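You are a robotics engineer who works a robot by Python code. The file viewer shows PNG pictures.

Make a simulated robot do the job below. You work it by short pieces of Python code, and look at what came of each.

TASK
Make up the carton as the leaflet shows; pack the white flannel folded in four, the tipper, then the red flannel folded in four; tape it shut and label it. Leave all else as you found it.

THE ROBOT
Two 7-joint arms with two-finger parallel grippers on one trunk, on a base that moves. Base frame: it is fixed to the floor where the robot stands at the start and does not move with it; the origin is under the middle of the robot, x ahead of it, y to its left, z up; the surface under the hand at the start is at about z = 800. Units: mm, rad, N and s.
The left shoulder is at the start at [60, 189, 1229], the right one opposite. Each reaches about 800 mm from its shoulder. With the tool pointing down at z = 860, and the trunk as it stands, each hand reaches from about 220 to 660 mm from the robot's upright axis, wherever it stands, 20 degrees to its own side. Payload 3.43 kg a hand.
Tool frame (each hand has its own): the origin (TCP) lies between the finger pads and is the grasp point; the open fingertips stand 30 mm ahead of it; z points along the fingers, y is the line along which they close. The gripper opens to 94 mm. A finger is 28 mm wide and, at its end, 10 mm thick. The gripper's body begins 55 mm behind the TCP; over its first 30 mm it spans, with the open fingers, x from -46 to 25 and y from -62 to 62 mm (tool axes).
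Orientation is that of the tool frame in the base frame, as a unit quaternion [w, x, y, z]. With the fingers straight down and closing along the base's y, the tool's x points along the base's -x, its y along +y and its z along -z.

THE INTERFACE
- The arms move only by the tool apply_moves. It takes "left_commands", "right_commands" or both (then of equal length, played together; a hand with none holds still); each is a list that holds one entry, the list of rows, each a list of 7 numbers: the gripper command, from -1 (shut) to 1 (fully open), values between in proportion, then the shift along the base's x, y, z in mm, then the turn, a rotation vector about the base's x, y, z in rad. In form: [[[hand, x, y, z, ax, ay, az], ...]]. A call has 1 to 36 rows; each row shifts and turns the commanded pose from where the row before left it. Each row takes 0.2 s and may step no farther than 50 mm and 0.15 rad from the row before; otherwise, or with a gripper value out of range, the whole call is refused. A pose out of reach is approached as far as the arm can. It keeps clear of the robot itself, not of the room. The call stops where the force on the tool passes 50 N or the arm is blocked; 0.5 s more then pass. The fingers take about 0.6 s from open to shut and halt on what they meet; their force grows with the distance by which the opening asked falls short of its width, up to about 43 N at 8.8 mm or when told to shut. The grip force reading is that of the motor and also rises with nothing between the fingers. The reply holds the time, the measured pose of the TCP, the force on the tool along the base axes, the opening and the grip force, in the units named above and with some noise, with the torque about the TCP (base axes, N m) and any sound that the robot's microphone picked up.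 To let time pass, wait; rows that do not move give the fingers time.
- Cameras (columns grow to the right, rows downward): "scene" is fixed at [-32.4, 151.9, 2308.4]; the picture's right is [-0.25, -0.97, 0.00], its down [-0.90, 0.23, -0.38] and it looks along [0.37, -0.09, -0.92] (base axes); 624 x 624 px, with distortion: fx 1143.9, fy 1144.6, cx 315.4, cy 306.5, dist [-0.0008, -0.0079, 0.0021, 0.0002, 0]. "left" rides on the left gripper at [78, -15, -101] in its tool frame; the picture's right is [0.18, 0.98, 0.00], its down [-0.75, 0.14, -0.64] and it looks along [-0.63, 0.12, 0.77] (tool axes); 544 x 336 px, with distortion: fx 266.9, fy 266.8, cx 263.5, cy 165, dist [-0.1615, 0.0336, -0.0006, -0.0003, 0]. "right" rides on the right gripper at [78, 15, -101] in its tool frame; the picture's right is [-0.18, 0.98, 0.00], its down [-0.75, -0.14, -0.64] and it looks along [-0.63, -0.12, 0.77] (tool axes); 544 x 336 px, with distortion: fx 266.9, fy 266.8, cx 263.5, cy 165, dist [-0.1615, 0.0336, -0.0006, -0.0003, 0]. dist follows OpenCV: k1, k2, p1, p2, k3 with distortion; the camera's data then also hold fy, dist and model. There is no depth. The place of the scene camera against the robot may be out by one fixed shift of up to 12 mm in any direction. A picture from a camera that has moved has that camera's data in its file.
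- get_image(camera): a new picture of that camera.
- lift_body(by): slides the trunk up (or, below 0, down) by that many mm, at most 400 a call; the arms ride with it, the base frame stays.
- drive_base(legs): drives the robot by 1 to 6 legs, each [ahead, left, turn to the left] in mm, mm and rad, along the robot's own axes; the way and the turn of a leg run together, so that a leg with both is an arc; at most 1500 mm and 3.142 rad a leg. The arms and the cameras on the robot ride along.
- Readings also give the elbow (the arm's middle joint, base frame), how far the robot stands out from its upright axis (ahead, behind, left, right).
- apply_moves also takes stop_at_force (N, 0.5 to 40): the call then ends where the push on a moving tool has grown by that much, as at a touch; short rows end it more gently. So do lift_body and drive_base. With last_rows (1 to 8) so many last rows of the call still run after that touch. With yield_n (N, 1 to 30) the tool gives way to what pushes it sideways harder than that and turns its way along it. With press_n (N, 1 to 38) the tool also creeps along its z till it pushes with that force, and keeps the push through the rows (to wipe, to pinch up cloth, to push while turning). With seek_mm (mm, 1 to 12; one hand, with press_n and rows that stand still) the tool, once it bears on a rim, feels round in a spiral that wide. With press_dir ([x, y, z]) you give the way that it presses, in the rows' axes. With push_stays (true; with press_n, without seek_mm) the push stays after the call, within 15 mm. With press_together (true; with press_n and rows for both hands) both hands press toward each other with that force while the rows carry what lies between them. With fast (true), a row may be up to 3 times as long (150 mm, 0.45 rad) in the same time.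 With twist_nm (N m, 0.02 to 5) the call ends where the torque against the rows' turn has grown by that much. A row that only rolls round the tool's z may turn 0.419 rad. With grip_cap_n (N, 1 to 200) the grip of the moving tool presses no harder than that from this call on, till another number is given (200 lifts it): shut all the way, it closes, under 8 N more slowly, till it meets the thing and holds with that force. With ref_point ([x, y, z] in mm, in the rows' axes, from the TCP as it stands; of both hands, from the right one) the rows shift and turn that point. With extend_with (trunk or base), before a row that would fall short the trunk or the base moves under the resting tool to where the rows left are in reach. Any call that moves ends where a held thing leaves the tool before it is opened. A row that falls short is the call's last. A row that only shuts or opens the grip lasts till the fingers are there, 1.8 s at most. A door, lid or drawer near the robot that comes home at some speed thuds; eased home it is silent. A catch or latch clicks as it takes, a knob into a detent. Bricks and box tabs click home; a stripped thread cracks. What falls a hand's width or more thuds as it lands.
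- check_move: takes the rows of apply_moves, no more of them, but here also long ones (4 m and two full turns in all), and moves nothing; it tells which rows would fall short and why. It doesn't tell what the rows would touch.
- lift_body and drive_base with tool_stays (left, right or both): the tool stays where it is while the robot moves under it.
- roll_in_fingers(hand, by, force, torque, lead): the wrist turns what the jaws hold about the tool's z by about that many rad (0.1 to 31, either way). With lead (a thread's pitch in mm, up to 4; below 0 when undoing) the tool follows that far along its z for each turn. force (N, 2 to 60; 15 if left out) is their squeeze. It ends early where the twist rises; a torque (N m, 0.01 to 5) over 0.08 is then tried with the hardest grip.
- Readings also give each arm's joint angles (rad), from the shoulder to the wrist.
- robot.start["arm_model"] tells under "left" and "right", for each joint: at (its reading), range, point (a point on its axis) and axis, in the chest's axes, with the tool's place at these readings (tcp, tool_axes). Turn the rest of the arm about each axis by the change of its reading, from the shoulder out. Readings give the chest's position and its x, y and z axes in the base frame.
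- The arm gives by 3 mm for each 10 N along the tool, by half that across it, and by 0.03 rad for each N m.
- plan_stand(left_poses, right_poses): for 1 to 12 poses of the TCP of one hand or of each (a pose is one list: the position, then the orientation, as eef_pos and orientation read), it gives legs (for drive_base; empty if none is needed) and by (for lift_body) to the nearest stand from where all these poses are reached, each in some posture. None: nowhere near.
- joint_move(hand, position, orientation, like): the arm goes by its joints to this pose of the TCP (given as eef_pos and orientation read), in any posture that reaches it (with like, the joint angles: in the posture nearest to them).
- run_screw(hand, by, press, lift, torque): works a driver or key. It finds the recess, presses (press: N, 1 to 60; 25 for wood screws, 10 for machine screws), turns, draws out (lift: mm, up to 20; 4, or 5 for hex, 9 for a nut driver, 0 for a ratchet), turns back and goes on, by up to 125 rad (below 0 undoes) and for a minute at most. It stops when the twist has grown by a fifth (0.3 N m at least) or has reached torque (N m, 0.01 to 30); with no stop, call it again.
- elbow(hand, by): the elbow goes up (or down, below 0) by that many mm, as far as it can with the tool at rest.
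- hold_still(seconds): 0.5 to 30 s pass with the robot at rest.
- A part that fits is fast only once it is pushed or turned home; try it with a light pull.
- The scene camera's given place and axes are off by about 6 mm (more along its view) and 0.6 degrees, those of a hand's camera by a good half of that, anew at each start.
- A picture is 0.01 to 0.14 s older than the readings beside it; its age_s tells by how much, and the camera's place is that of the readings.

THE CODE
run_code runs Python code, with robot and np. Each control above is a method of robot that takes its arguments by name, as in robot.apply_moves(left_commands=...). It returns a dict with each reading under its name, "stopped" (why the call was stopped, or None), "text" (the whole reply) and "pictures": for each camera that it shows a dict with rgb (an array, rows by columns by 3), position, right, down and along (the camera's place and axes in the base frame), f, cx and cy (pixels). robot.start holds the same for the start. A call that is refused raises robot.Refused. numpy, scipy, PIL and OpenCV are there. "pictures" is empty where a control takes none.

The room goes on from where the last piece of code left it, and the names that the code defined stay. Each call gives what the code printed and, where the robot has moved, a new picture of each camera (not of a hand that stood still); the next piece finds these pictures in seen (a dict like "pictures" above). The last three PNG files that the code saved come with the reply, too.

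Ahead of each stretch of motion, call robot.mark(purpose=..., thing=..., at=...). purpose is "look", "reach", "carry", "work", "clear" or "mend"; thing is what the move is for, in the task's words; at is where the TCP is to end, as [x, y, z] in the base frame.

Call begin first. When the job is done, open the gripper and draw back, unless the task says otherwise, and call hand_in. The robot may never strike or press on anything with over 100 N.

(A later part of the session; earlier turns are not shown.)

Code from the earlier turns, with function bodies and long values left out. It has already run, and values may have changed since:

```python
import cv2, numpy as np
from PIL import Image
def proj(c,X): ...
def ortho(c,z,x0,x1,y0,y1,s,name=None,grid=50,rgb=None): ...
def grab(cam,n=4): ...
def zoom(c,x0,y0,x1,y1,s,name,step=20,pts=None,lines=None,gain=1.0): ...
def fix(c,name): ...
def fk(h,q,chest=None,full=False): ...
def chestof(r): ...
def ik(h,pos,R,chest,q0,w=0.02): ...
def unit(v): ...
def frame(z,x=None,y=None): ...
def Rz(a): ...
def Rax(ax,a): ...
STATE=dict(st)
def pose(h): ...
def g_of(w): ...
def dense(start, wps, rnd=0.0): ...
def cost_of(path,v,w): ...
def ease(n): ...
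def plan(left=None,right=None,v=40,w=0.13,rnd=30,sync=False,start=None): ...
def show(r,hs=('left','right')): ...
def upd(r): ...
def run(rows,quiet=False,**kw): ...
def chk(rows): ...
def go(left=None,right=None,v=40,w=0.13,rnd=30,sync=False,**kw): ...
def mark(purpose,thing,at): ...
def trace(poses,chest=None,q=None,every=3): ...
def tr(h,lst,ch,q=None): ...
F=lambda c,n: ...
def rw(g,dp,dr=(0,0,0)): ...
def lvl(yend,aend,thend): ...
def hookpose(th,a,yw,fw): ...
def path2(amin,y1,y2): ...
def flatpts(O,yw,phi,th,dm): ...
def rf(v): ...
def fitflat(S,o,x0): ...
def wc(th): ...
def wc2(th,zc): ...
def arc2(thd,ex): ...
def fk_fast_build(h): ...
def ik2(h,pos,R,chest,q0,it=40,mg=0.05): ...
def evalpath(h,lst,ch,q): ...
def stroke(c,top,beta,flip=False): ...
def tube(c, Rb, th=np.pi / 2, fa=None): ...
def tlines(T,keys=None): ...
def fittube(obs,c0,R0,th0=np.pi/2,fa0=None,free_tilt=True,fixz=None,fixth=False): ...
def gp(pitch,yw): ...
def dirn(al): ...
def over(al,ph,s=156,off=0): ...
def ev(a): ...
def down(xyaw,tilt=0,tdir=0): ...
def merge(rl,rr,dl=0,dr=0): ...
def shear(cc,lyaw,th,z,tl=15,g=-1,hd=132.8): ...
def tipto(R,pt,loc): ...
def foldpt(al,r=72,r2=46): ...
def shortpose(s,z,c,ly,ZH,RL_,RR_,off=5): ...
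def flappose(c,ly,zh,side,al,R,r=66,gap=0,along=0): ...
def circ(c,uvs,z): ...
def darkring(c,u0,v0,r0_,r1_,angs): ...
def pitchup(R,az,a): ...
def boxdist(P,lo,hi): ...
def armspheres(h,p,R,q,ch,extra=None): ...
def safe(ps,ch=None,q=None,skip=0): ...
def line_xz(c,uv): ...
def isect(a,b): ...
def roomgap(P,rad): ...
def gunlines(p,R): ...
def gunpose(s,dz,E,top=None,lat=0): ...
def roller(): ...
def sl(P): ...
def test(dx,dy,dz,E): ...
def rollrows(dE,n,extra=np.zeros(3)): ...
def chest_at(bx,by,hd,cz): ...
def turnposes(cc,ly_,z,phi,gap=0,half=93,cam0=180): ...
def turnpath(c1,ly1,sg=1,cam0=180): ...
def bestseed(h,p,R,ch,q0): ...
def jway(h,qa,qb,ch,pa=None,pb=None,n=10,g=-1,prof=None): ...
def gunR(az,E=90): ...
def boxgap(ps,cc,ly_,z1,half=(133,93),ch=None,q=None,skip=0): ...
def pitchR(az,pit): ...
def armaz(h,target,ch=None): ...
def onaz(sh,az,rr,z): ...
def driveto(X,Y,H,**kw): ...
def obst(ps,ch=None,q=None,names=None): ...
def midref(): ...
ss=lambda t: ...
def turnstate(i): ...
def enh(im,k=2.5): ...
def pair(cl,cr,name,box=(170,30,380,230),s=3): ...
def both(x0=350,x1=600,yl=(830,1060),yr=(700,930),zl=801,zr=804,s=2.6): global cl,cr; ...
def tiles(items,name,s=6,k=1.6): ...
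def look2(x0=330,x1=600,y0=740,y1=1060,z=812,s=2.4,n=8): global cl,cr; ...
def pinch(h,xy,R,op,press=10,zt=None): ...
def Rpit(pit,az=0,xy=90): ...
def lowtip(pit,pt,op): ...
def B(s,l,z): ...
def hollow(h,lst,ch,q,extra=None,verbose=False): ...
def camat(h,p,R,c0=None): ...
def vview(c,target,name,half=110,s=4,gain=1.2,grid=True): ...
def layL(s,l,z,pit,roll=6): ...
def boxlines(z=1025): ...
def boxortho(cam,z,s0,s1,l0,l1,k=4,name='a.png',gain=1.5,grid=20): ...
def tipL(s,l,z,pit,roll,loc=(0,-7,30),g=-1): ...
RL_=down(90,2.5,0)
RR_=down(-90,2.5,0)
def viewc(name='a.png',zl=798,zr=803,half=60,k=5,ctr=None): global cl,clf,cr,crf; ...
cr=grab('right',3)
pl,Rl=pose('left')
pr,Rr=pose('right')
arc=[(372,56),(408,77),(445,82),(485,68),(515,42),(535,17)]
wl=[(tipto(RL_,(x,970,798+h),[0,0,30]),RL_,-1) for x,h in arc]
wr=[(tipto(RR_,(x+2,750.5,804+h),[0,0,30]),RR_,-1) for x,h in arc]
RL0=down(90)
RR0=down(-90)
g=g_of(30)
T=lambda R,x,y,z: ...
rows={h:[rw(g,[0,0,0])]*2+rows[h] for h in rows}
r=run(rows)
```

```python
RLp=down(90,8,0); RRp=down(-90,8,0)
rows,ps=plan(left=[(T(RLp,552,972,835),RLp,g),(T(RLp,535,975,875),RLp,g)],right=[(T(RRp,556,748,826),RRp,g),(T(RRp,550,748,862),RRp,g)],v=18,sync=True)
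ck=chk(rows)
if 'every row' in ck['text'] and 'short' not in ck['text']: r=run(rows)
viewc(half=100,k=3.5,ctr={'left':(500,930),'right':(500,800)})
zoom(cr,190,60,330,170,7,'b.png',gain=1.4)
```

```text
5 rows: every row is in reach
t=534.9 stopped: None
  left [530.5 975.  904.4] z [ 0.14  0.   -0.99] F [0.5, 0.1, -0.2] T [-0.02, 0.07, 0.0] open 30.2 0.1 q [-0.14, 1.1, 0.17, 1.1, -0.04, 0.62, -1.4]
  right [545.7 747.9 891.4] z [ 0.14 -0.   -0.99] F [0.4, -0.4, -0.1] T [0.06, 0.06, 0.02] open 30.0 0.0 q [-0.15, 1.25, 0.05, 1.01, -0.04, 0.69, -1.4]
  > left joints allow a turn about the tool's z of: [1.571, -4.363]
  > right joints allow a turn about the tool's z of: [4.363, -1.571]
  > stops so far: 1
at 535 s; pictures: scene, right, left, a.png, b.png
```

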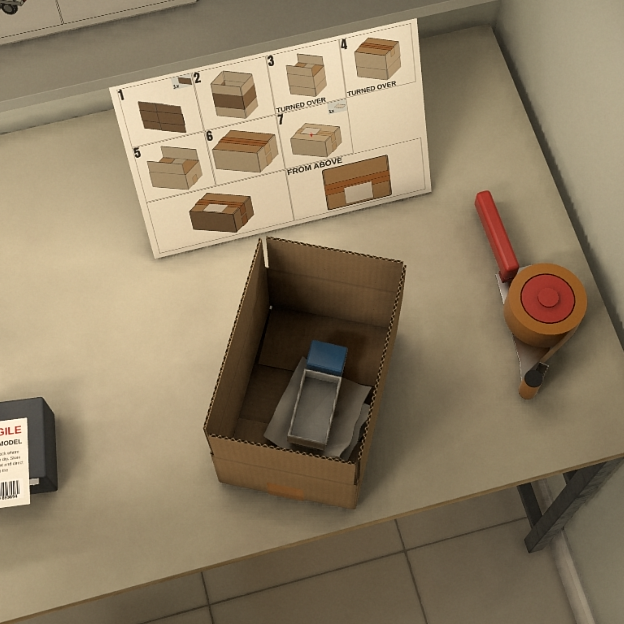

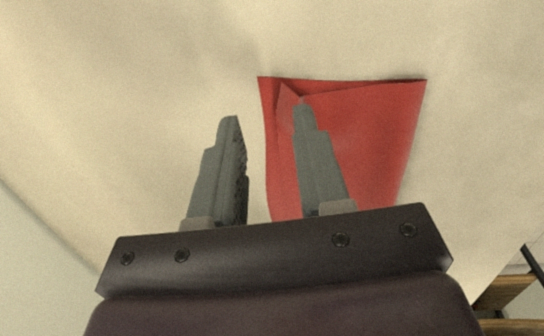

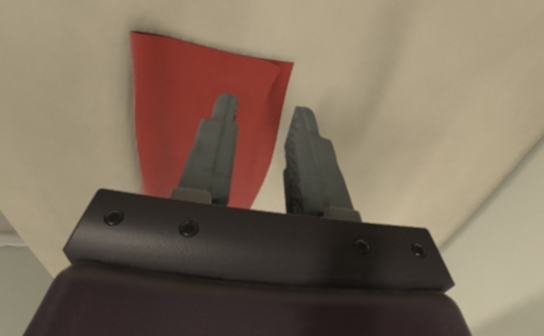

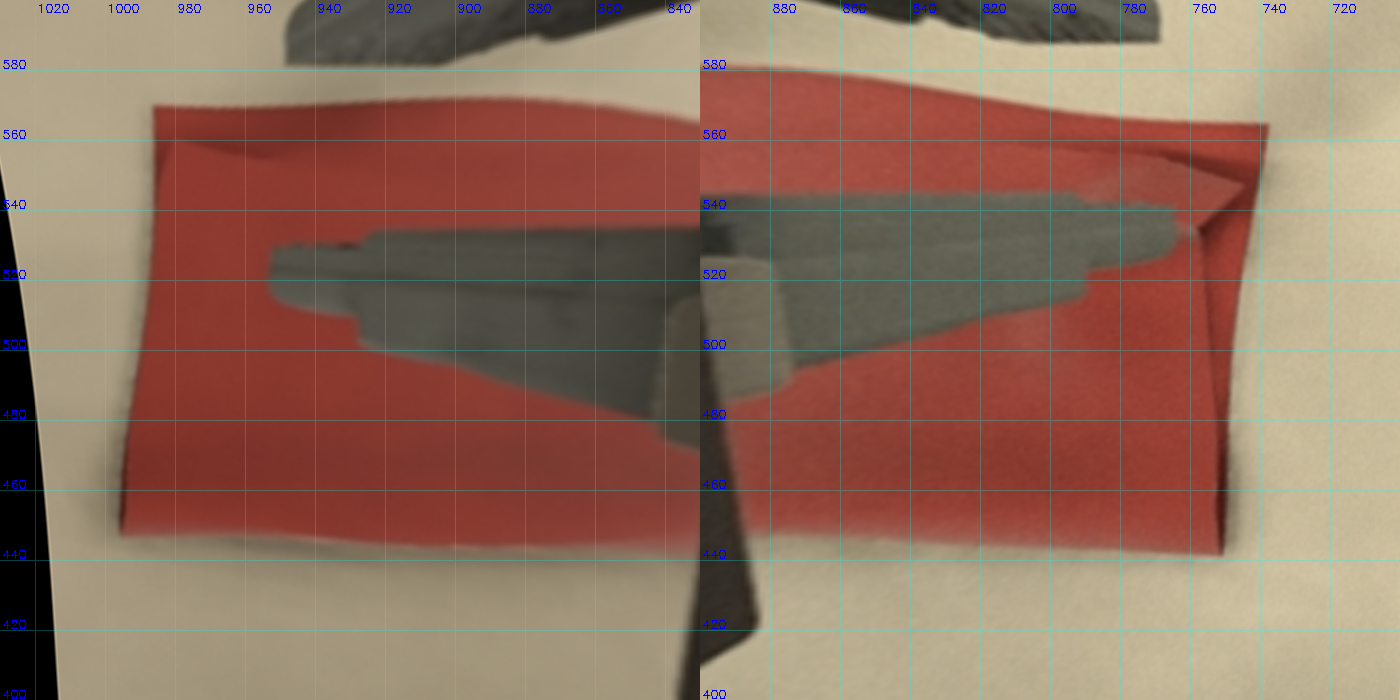

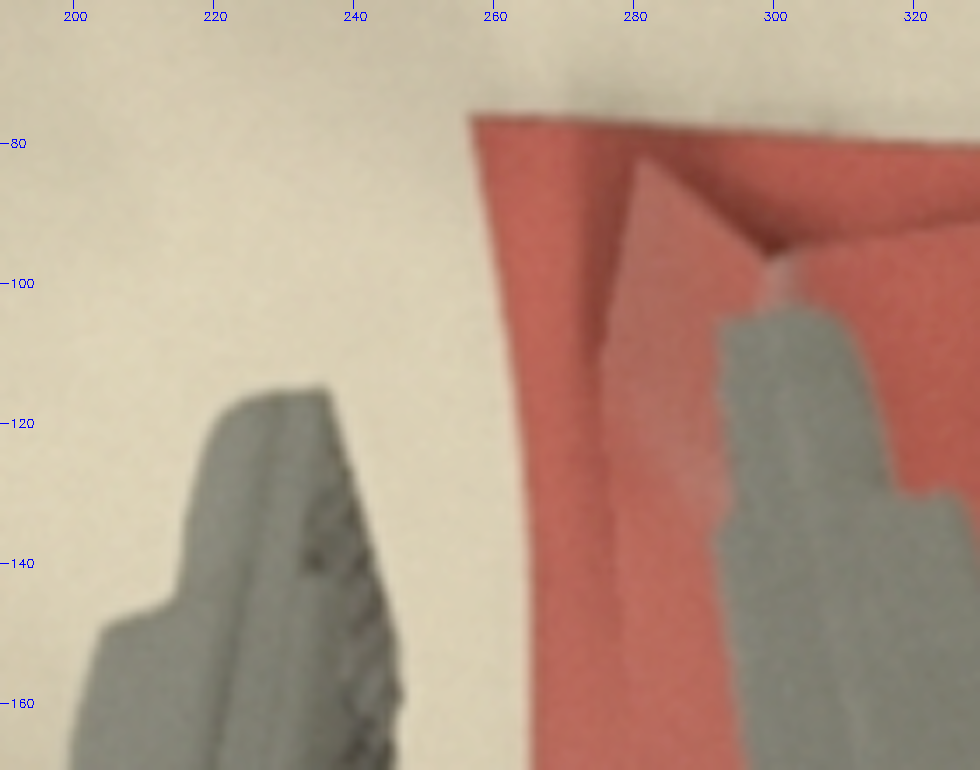

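```python
R2=down(176,2,-94); bx,by,_=STATE['robot x, y, heading']
mark('reach','red flannel',(508,974,828))
rows,ps=plan(left=[(T(R2,508,974,845),R2,g_of(46))],right=[((bx+400,by-200,1060),down(-115,8,0),g_of(30))],v=38,w=0.145); safe(ps); ck=chk(rows)
if 'short' not in ck['text']:
    r=run(rows); r=driveto(-15,630,0,tool_stays='left'); show(r)
    cl=grab('left',4); clf=F(cl,'left'); ortho(clf,799,420,600,860,1040,5,'a.png',grid=20)
```

```text
gaps {('left', 'table'): (42, 11), ('right', 'table'): (65, 0)}
12 rows: every row is in reach
t=538.3 stopped: None
  left [507.7 975.  875. ] z [ 0.   -0.04 -1.  ] F [0.4, 0.6, 0.2] T [-0.09, 0.06, 0.0] open 45.2 0.1 q [-0.12, 1.2, 0.16, 1.02, 0.05, 0.76, 0.01]
  right [ 327.4  656.2 1060.5] z [ 0.14  0.01 -0.99] F [0.3, -0.3, -0.2] T [0.05, 0.04, 0.02] open 30.0 0.0 q [0.04, 0.2, 0.28, 2.09, 0.03, 0.43, -1.2]
  > left joints allow a turn about the tool's z of: [2.967, -2.967]
  > right joints allow a turn about the tool's z of: [4.189, -1.745]
  > stops so far: 1
base [-19.2, 625.8, 0.0] chest [-15.1, 628.5, 1193.9]
t=543.8 stopped: None
  left [507.9 971.8 874.6] z [ 0.   -0.04 -1.  ] F [0.4, 0.1, -0.7] T [-0.02, 0.06, 0.01] open 45.2 0.1 q [0.34, 1.1, 0.16, 1.25, 0.07, 0.64, -0.46]
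  right [ 386.1  428.6 1060.8] z [ 0.14  0.   -0.99] F [0.1, -0.4, 0.0] T [0.04, 0.01, 0.01] open 30.0 0.2 q [0.04, 0.18, 0.32, 2.07, 0.03, 0.43, -1.2]
  > stops so far: 1
at 544 s; pictures: scene, right, left, a.png
```

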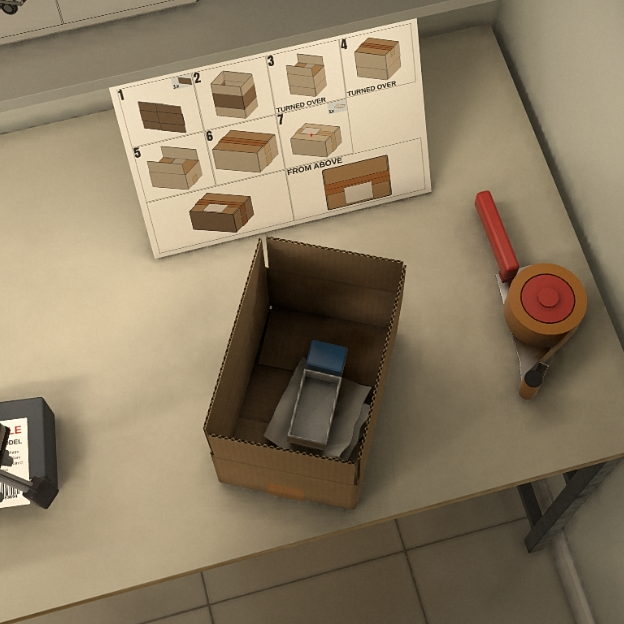

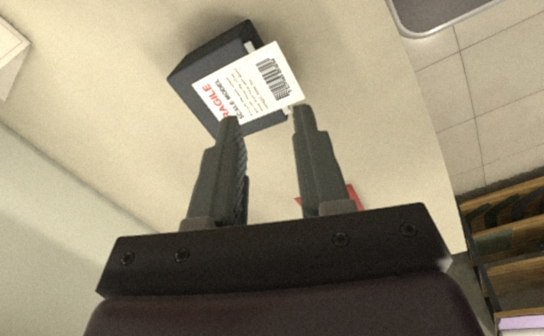

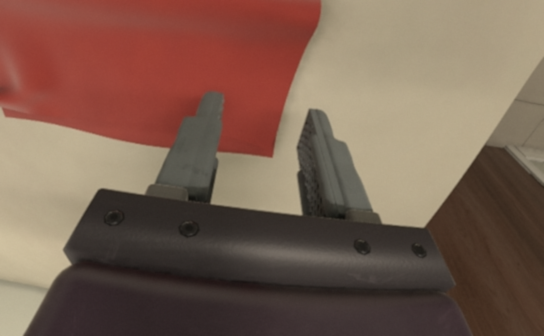

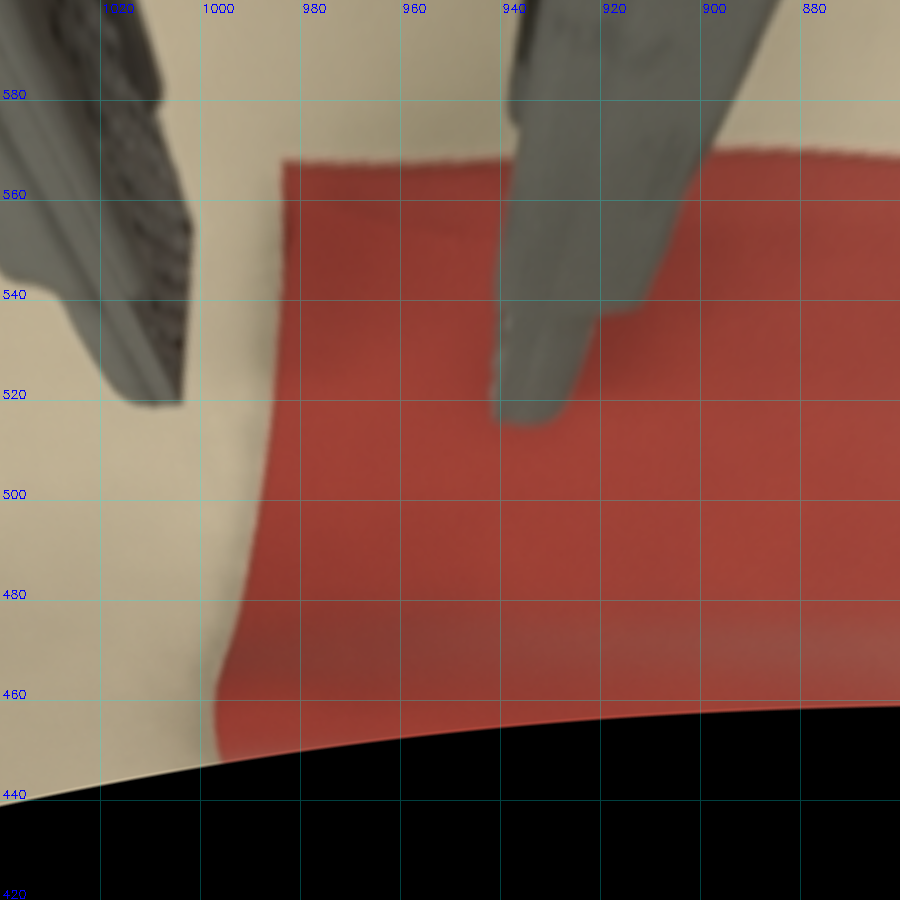

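```python
ortho(clf,799,420,620,700,1020,3,'b.png',grid=20)
R2=down(175,2,-95)
r=pinch('left',(505,970.5),R2,46)
mark('work','red flannel',(503,797,851))
p,R=pose('left'); r=go(left=[(p+[-1,-12,32],R,-1)],v=16)
cl=grab('left',3); zoom(cl,60,0,400,220,3,'a.png',gain=1.2)
```

```text
left press [-0.6, 1.5, 12.0] [505.8, 970.8, 826.4]
t=547.7 stopped: None
  left [506.7 970.4 827.5] z [ 0.   -0.03 -1.  ] F [-0.8, 0.5, 10.2] T [-0.12, 0.09, -0.01] open 6.8 11.8 q [0.33, 1.23, 0.17, 1.16, 0.05, 0.59, -0.47]
  > left joints allow a turn about the tool's z of: [2.443, -3.491]
  > stops so far: 1
t=549.0 stopped: None
  left [505.7 959.1 854.7] z [ 0.   -0.03 -1.  ] F [0.5, 0.6, -0.4] T [-0.11, 0.07, -0.01] open 6.5 11.1 q [0.31, 1.13, 0.19, 1.24, 0.05, 0.59, -0.44]
  > left joints allow a turn about the tool's z of: [2.443, -3.316]
  > stops so far: 1
at 549 s; pictures: scene, left, b.png, a.png
```

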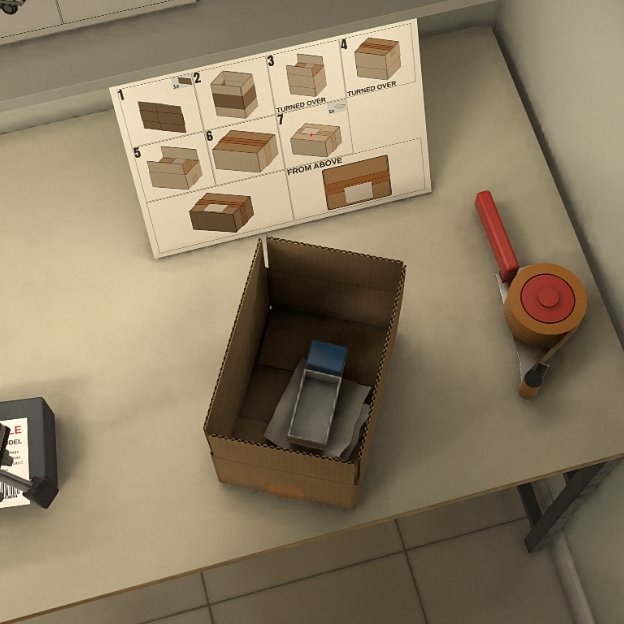

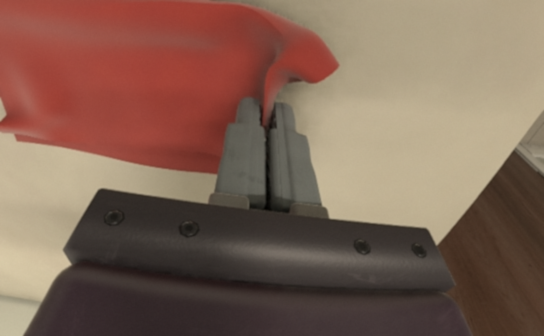

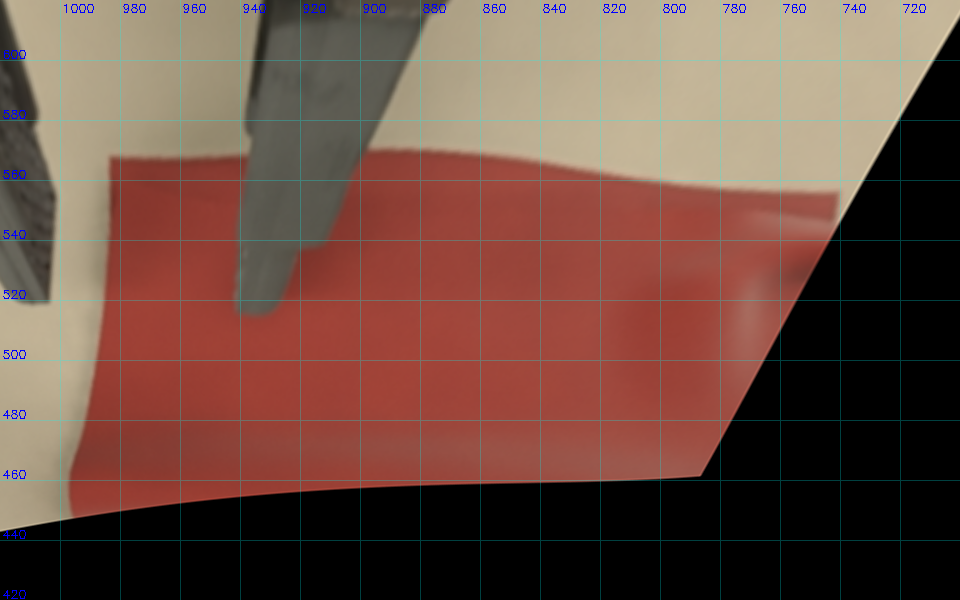

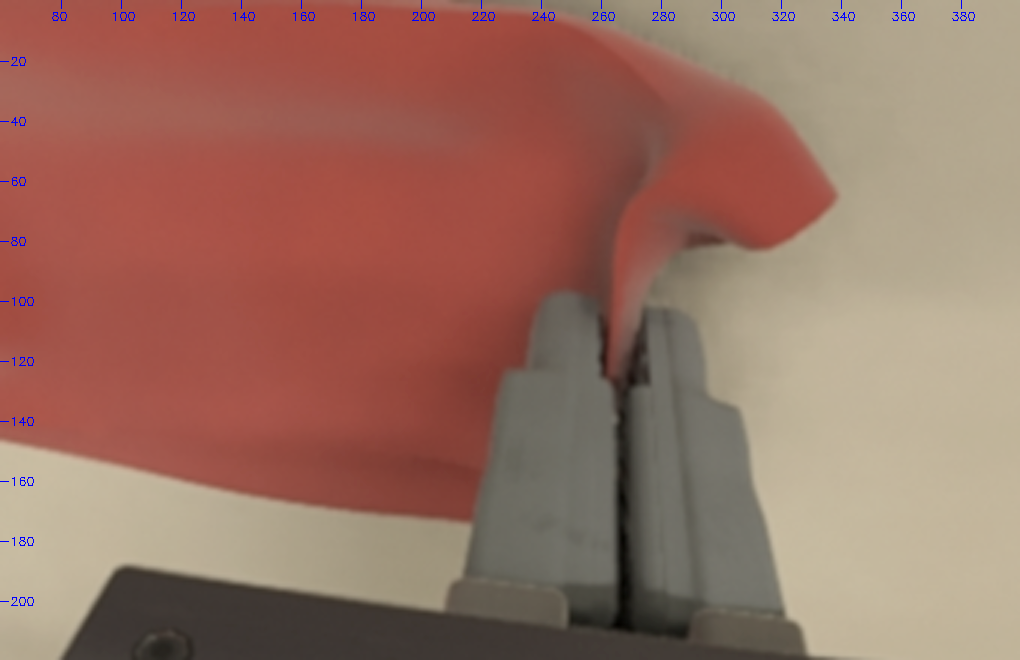

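```python
def f2(y,h,tl): 
    R=down(177,tl,-93); return (T(R,505-(970-y)*0.046,y,799+h),R,-1)
rows,ps=plan(left=[f2(935,48,3),f2(902,63,5),f2(866,68,8),f2(828,54,12),f2(797,27,16)],v=18); ck=chk(rows)
if 'short' not in ck['text']:
    r=run(rows); cl=grab('left',3); clf=F(cl,'left'); ortho(clf,799,420,620,700,920,4,'b.png',grid=20); zoom(cl,60,0,480,220,2,'a.png',gain=1.2)
```

```text
11 rows: every row is in reach
t=551.7 stopped: None
  left [496.8 804.5 855.2] z [-0.02 -0.28 -0.96] F [0.5, 1.0, -0.5] T [-0.13, 0.07, -0.02] open 6.5 11.0 q [0.1, 1.06, 0.28, 1.32, 0.52, 0.6, -0.6]
  > left joints allow a turn about the tool's z of: [2.443, -3.491]
  > stops so far: 1
at 552 s; pictures: scene, left, b.png, a.png
```

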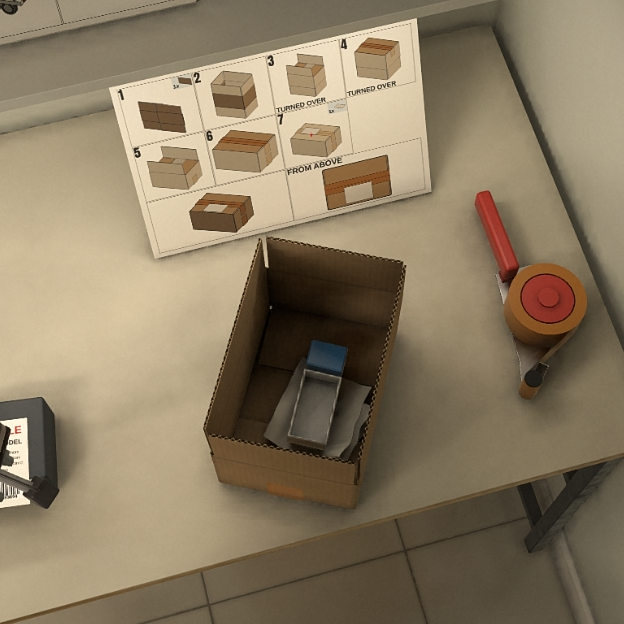

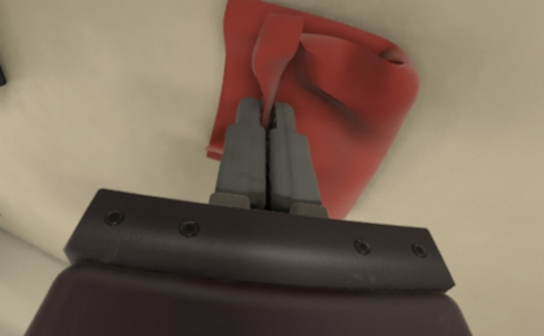

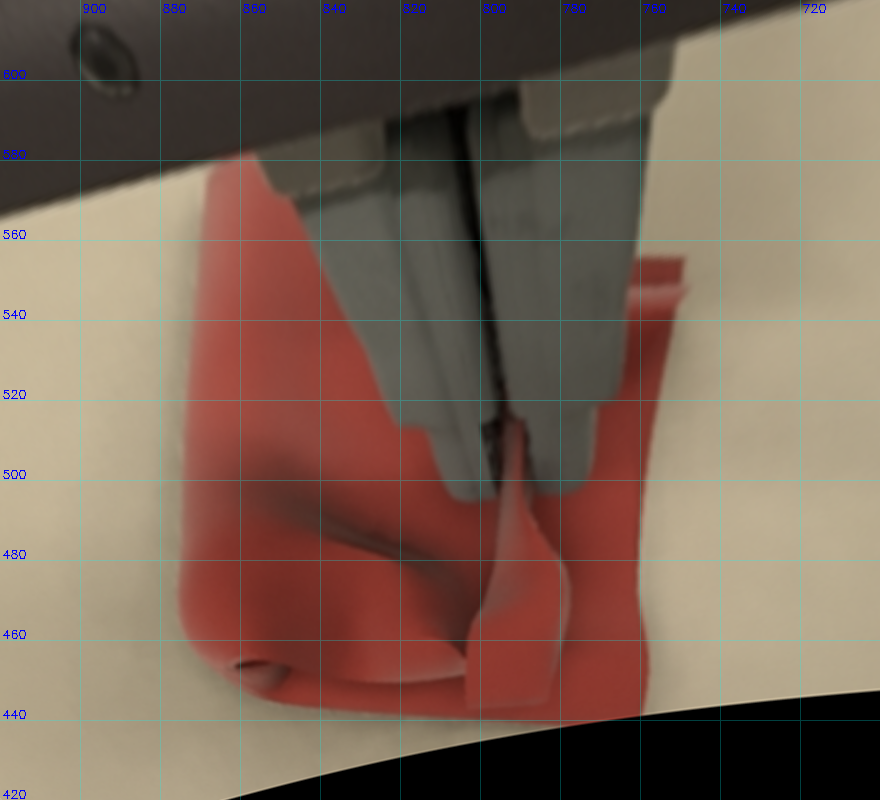

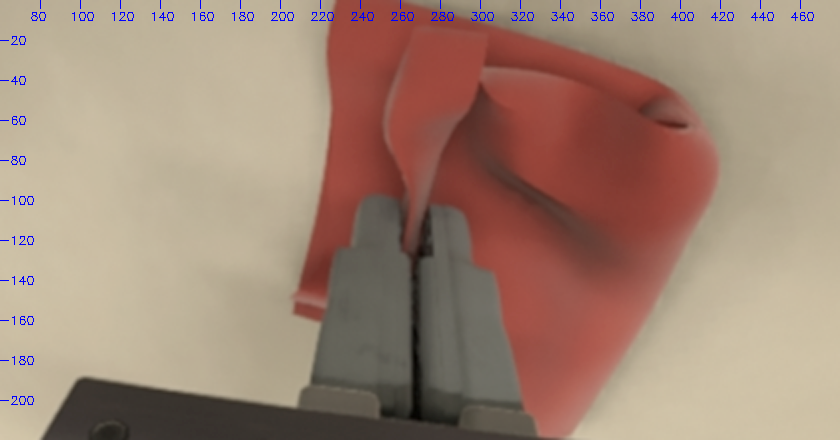

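```python
p,R=pose('left'); g=g_of(56); d=ev(-92.5)
mark('work','red flannel',p+d*75)
rows,ps=plan(left=[(p+d*72+[0,0,-4],R,g),(p+d*80+[0,0,25],R,g),(p+d*30+[0,0,60],down(180,4,-90),g)],v=16,rnd=10,start={'left':(p+[0,0,-4],R,g)})
rows={'left':[rw(-1,[0,0,-4]),rw(g,[0,0,0]),rw(g,[0,0,0])]+rows['left']}; ck=chk(rows)
if 'short' not in ck['text']:
    r=run(rows); cl=grab('left',3); clf=F(cl,'left'); ortho(clf,803,400,620,680,920,4,'b.png',grid=20,rgb=np.clip(255*(cl['rgb']/255.)**0.8,0,255).astype(np.uint8))
```

```text
14 rows: every row is in reach
t=555.8 stopped: None
  left [495.  774.9 914.6] z [ 0.   -0.07 -1.  ] F [0.3, 0.7, 0.1] T [-0.09, 0.06, 0.01] open 56.0 0.0 q [-0.06, 0.88, 0.24, 1.48, 0.13, 0.54, -0.05]
  > left joints allow a turn about the tool's z of: [2.967, -2.967]
  > stops so far: 1
at 556 s; pictures: scene, left, b.png
```

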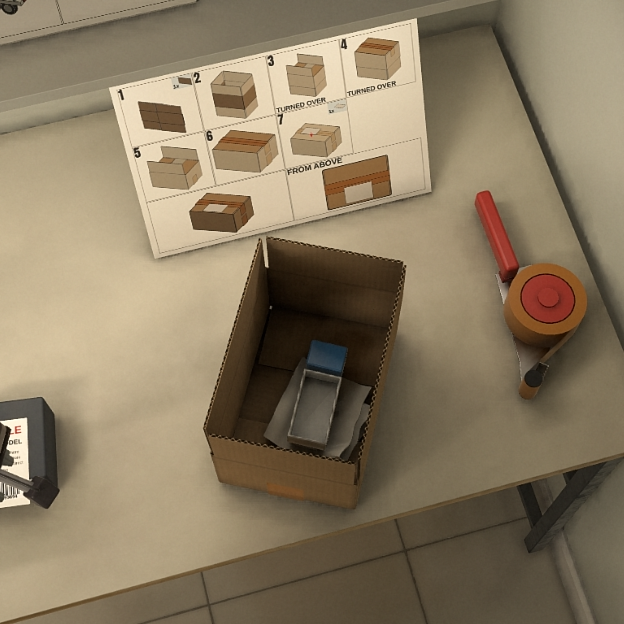

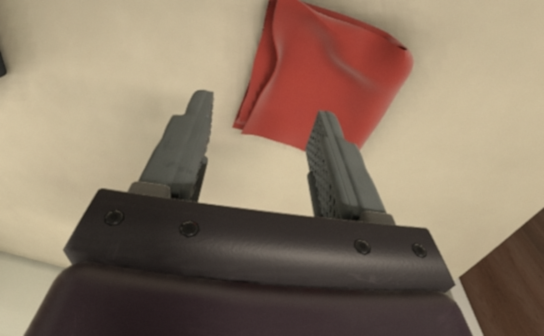

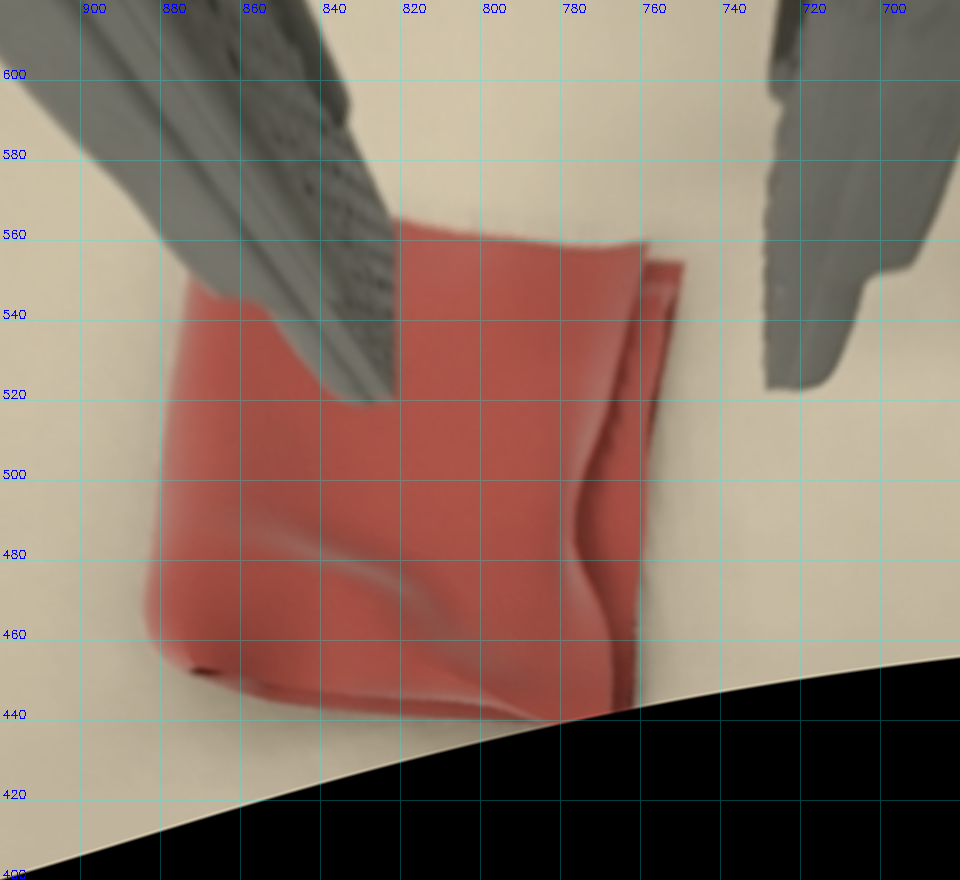

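```python
R3=down(174); g=g_of(40)
mark('reach','red flannel',(501,828,836))
r=go(left=[(T(R3,501,826,832),R3,g),(T(R3,501,828,810),R3,g)],v=26,rnd=10,quiet=True)
r=run({'left':[rw(g,[0,0,0])]*6},press_n=4)
p,R=pose('left')
rows,ps=plan(left=[((420,817,p[2]),down(91),g)],v=14,w=0.1); ck=chk(rows)
rows2,_=plan(left=[((420,817,p[2]),down(91),g),((300,815,p[2]),down(90),g)],v=14,w=0.1); chk(rows2);
```

```text
t=558.7 stopped: None
  left [500.9 828.2 831.5] z [-0.01 -0.   -1.  ] F [0.3, 0.7, 0.0] T [-0.09, 0.06, 0.01] open 40.0 0.1 q [0.02, 1.11, 0.26, 1.31, 0.0, 0.47, -0.13]
  > left joints allow a turn about the tool's z of: [2.793, -3.142]
  > stops so far: 1
16 rows: every row is in reach
23 rows: every row is in reach
at 559 s; pictures: scene, left
```

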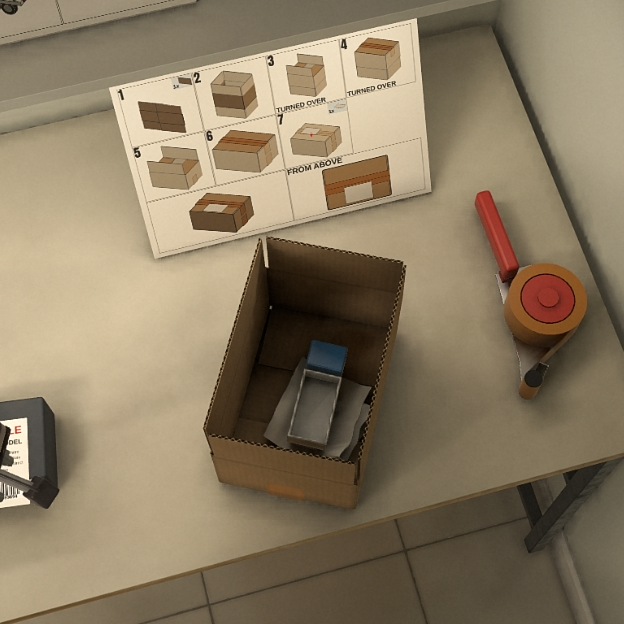

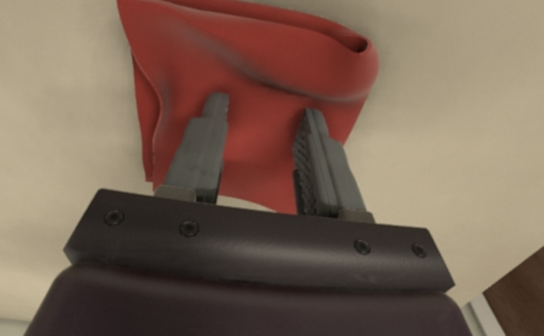

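```python
mark('work','red flannel',(300,815,830))
r=run({'left':[rw(g,[0,0,0])]*3},press_n=4.5)
if r['left_force'][2]>2.5:
    p,R=pose('left'); rows,ps=plan(left=[((400,817,p[2]),down(90),g)],v=14,w=0.1); r=run(rows,press_n=4.5)
    cl=grab('left',3); clf=F(cl,'left'); ortho(clf,803,240,480,700,920,4,'b.png',grid=20,rgb=np.clip(255*(cl['rgb']/255.)**0.8,0,255).astype(np.uint8))
```

```text
t=559.9 stopped: None
  left [501.  828.3 829.7] z [-0.  0. -1.] F [-1.0, 0.2, 4.8] T [-0.02, 0.05, 0.01] open 40.0 0.1 q [0.02, 1.12, 0.26, 1.3, -0.0, 0.47, -0.13]
  > left joints allow a turn about the tool's z of: [2.793, -3.142]
  > stops so far: 1
t=563.6 stopped: None
  left [401.5 815.6 831. ] z [ 0. -0. -1.] F [1.4, 1.9, 5.1] T [-0.11, 0.04, 0.01] open 40.0 0.0 q [-0.0, 0.87, 0.47, 1.66, 0.02, 0.14, -1.58]
  > left joints allow a turn about the tool's z of: [1.396, -4.538]
  > stops so far: 1
at 564 s; pictures: scene, left, b.png
```

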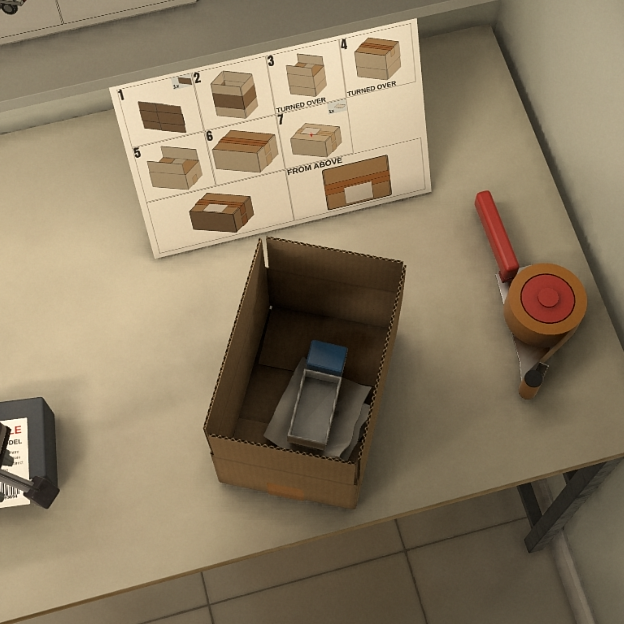

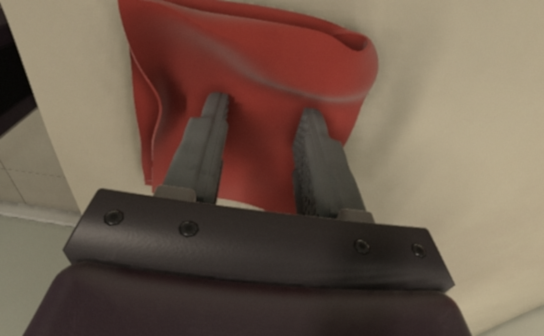

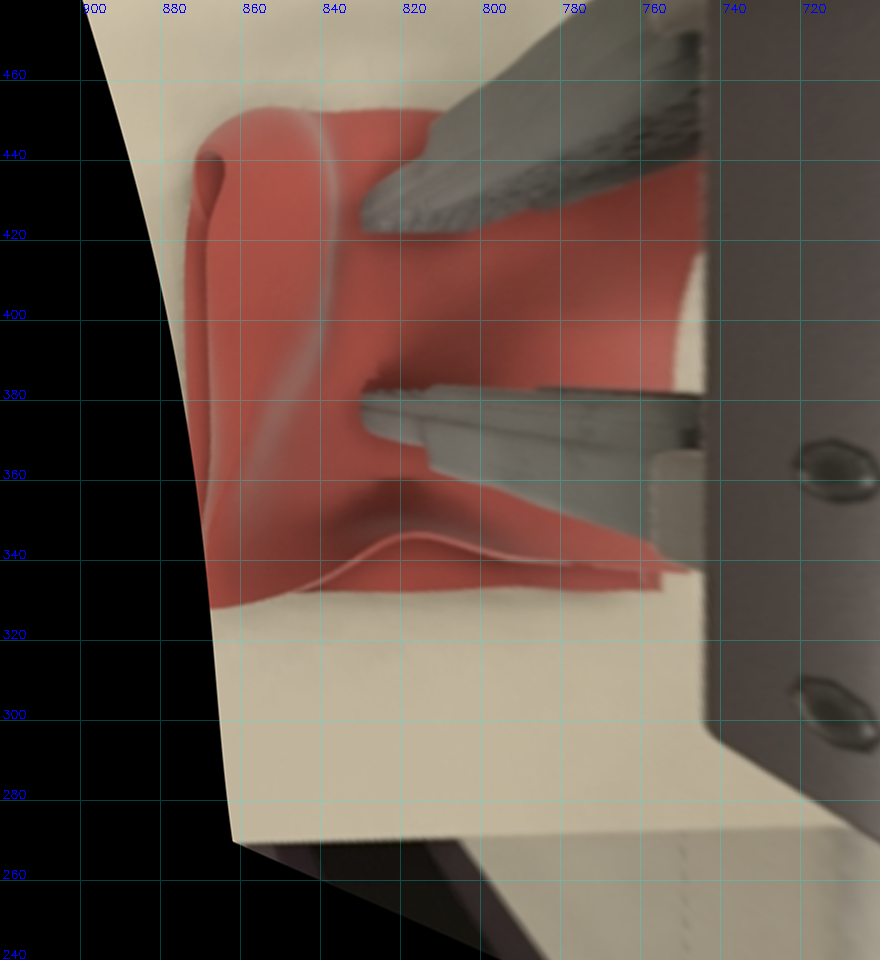

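```python
p,R=pose('left'); rows,ps=plan(left=[((299,815,p[2]),down(90),g)],v=13); r=run(rows,press_n=4.5)
cl=grab('left',3); clf=F(cl,'left'); ortho(clf,799,180,380,700,920,4,'b.png',grid=20,rgb=np.clip(255*(cl['rgb']/255.)**0.8,0,255).astype(np.uint8))
for nm in['RS','lowtip']: print(nm, globals().get(nm))
```

```text
t=565.7 stopped: None
  left [298.9 815.1 832. ] z [ 0. -0. -1.] F [1.9, 0.9, 4.1] T [-0.08, 0.07, 0.0] open 40.0 0.1 q [-0.0, 0.7, 0.69, 1.92, -0.01, -0.17, -1.55]
  > left joints allow a turn about the tool's z of: [4.189, -6.283]
  > stops so far: 1
RS [[0. 0. 1.]
 [1. 0. 0.]
 [0. 1. 0.]]
lowtip <function lowtip at 0x7f937eeaae80>
at 566 s; pictures: scene, left, b.png
```

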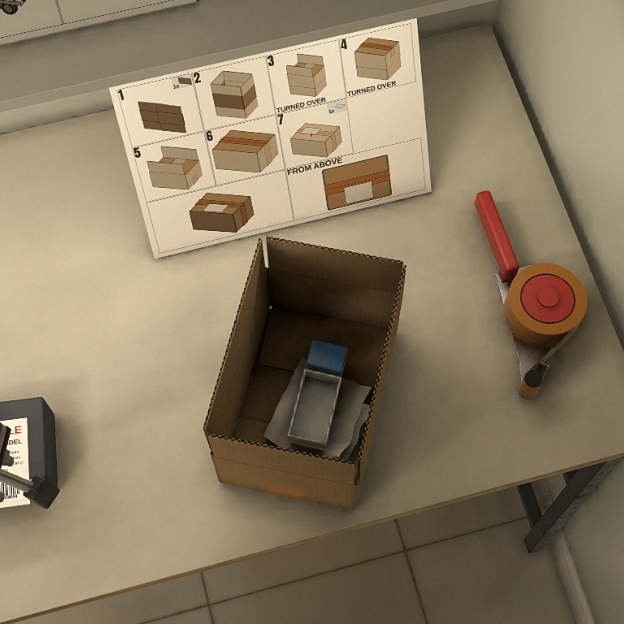

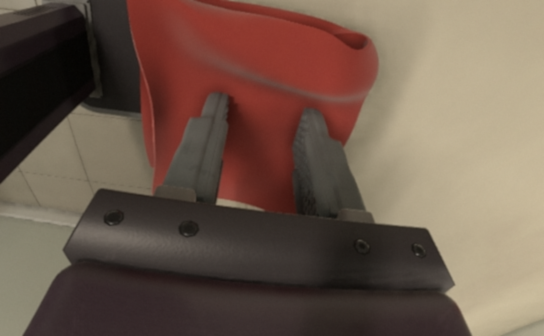

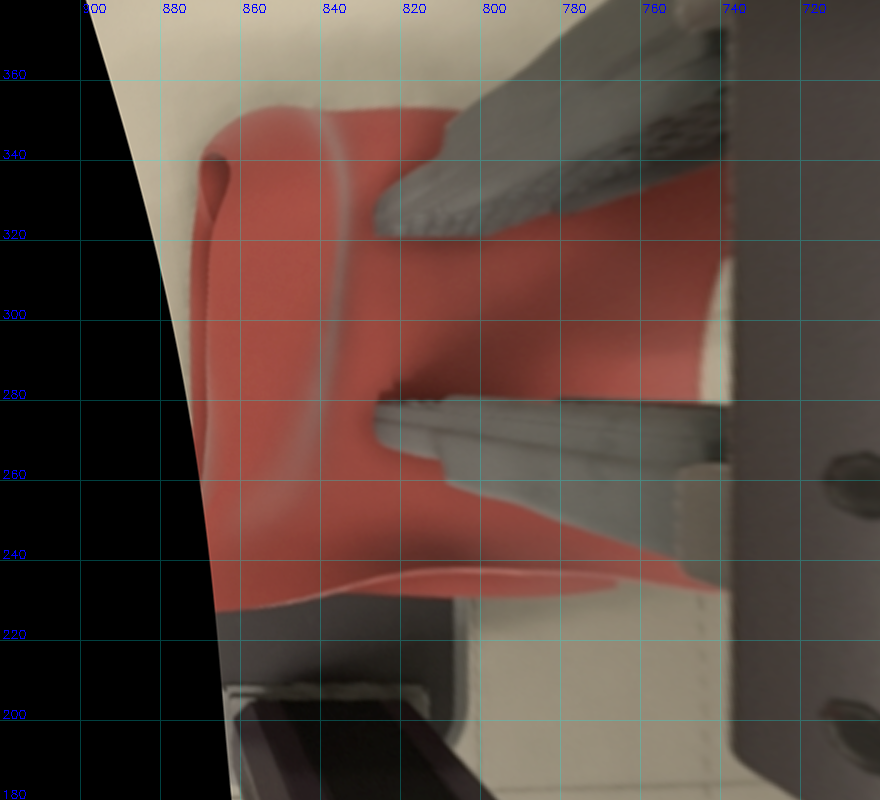

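```python
mark('reach','red flannel',(228,812,800))
p,R=pose('left'); r=go(left=[(p+[0,0,48],R,g_of(50))],v=20,quiet=True)
r=driveto(-300,623,0)
ys=812
rows,ps=plan(left=[((90,ys,840),Rpit(55),g_of(76)),lowtip(110,(212,ys,752),76)],v=36,w=0.145); safe(ps); ck=chk(rows)
w,Q,PTs=evalpath('left',[p[:2] for p in ps['left']],chestof(STATE),STATE['left_joint angles']); print(Q[::3].round(2))
Image.fromarray(grab('right',2)['rgb']).save('a.png')
```

```text
base [-294.4, 624.6, -0.002] chest [-294.4, 624.7, 1193.9]
gaps {('left', 'table'): (72, 14)}
15 rows: every row is in reach
[[-0.    0.54  0.68  2.04 -0.01 -0.19 -1.57]
 [-0.    0.59  0.89  1.99 -0.   -0.81 -1.57]
 [-0.01  0.79  1.08  1.74  0.   -1.37 -1.57]
 [-0.01  1.15  1.14  1.3   0.01 -1.75 -1.57]
 [-0.01  1.64  0.95  0.78  0.01 -1.94 -1.57]]
at 570 s; pictures: scene, right, left, a.png
```

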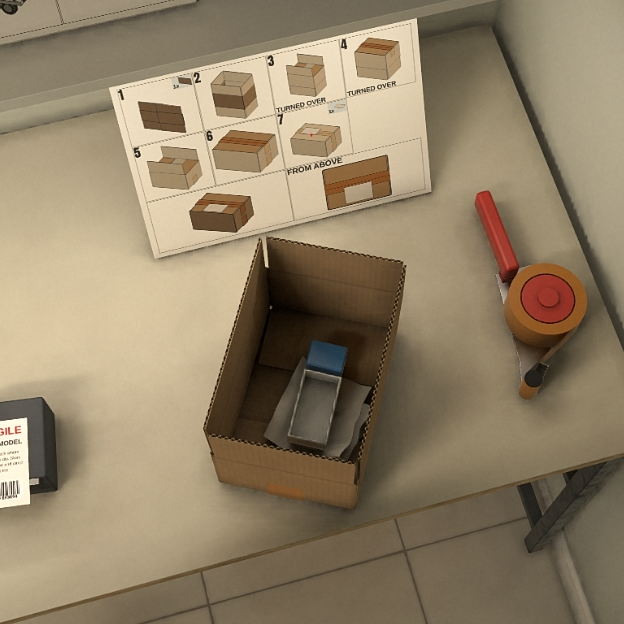

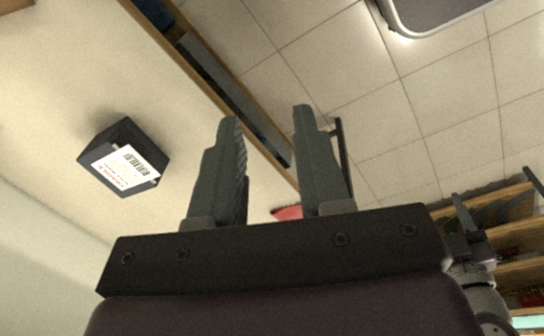

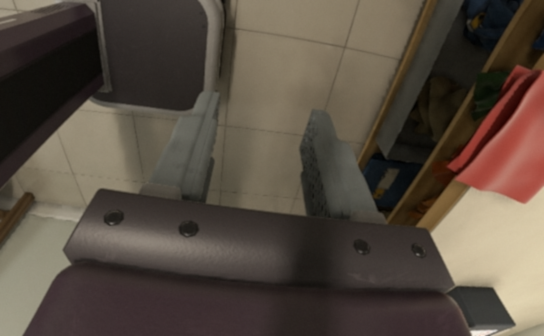

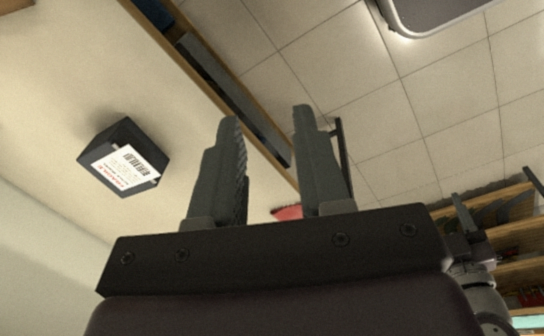

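```python
r=run(rows)
cl=grab('left',4); clf=F(cl,'left')
def side(cam,y,x0,x1,z0,z1,k=6,name='b.png',gain=1.3):
    X,Zz=np.meshgrid(np.arange(x0,x1,1/k),np.arange(z1,z0,-1/k))
    uv=proj(cam,np.stack([X.ravel(),np.full(X.size,y),Zz.ravel()],1)).astype(np.float32)
    im=cv2.remap(cam['rgb'],uv[:,0].reshape(X.shape),uv[:,1].reshape(X.shape),cv2.INTER_CUBIC); im=np.clip(255*(im/255.)**(1/gain),0,255).astype(np.uint8)
    for x in range(x0,x1,10): q=int((x-x0)*k); cv2.line(im,(q,0),(q,10),(0,255,255),1); cv2.putText(im,str(x),(q-12,24),0,0.4,(0,255,255),1)
    for z in range(z0,z1,10): q=int((z1-z)*k); cv2.line(im,(0,q),(10,q),(0,255,255),1); cv2.putText(im,str(z),(12,q+4),0,0.4,(0,255,255),1)
    Image.fromarray(im).save(name)
side(clf,ys,170,320,730,860)
zoom(clf,100,0,460,220,3,'a.png',gain=1.3,lines=[((263,600,798),(263,900,798)),((263,600,775),(263,900,775)),((228,ys,770),(228,ys,810))])
```

```text
t=573.2 stopped: None
  left [170.8 812.3 778. ] z [ 0.94 -0.    0.34] F [5.1, -1.6, -3.4] T [-0.11, -0.62, 0.22] open 76.0 0.0 q [-0.0, 1.91, 0.88, 0.33, -0.0, -1.9, -1.57]
  > left joints allow a turn about the tool's z of: [1.396, -4.538]
  > stops so far: 1
at 573 s; pictures: scene, left, b.png, a.png
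```

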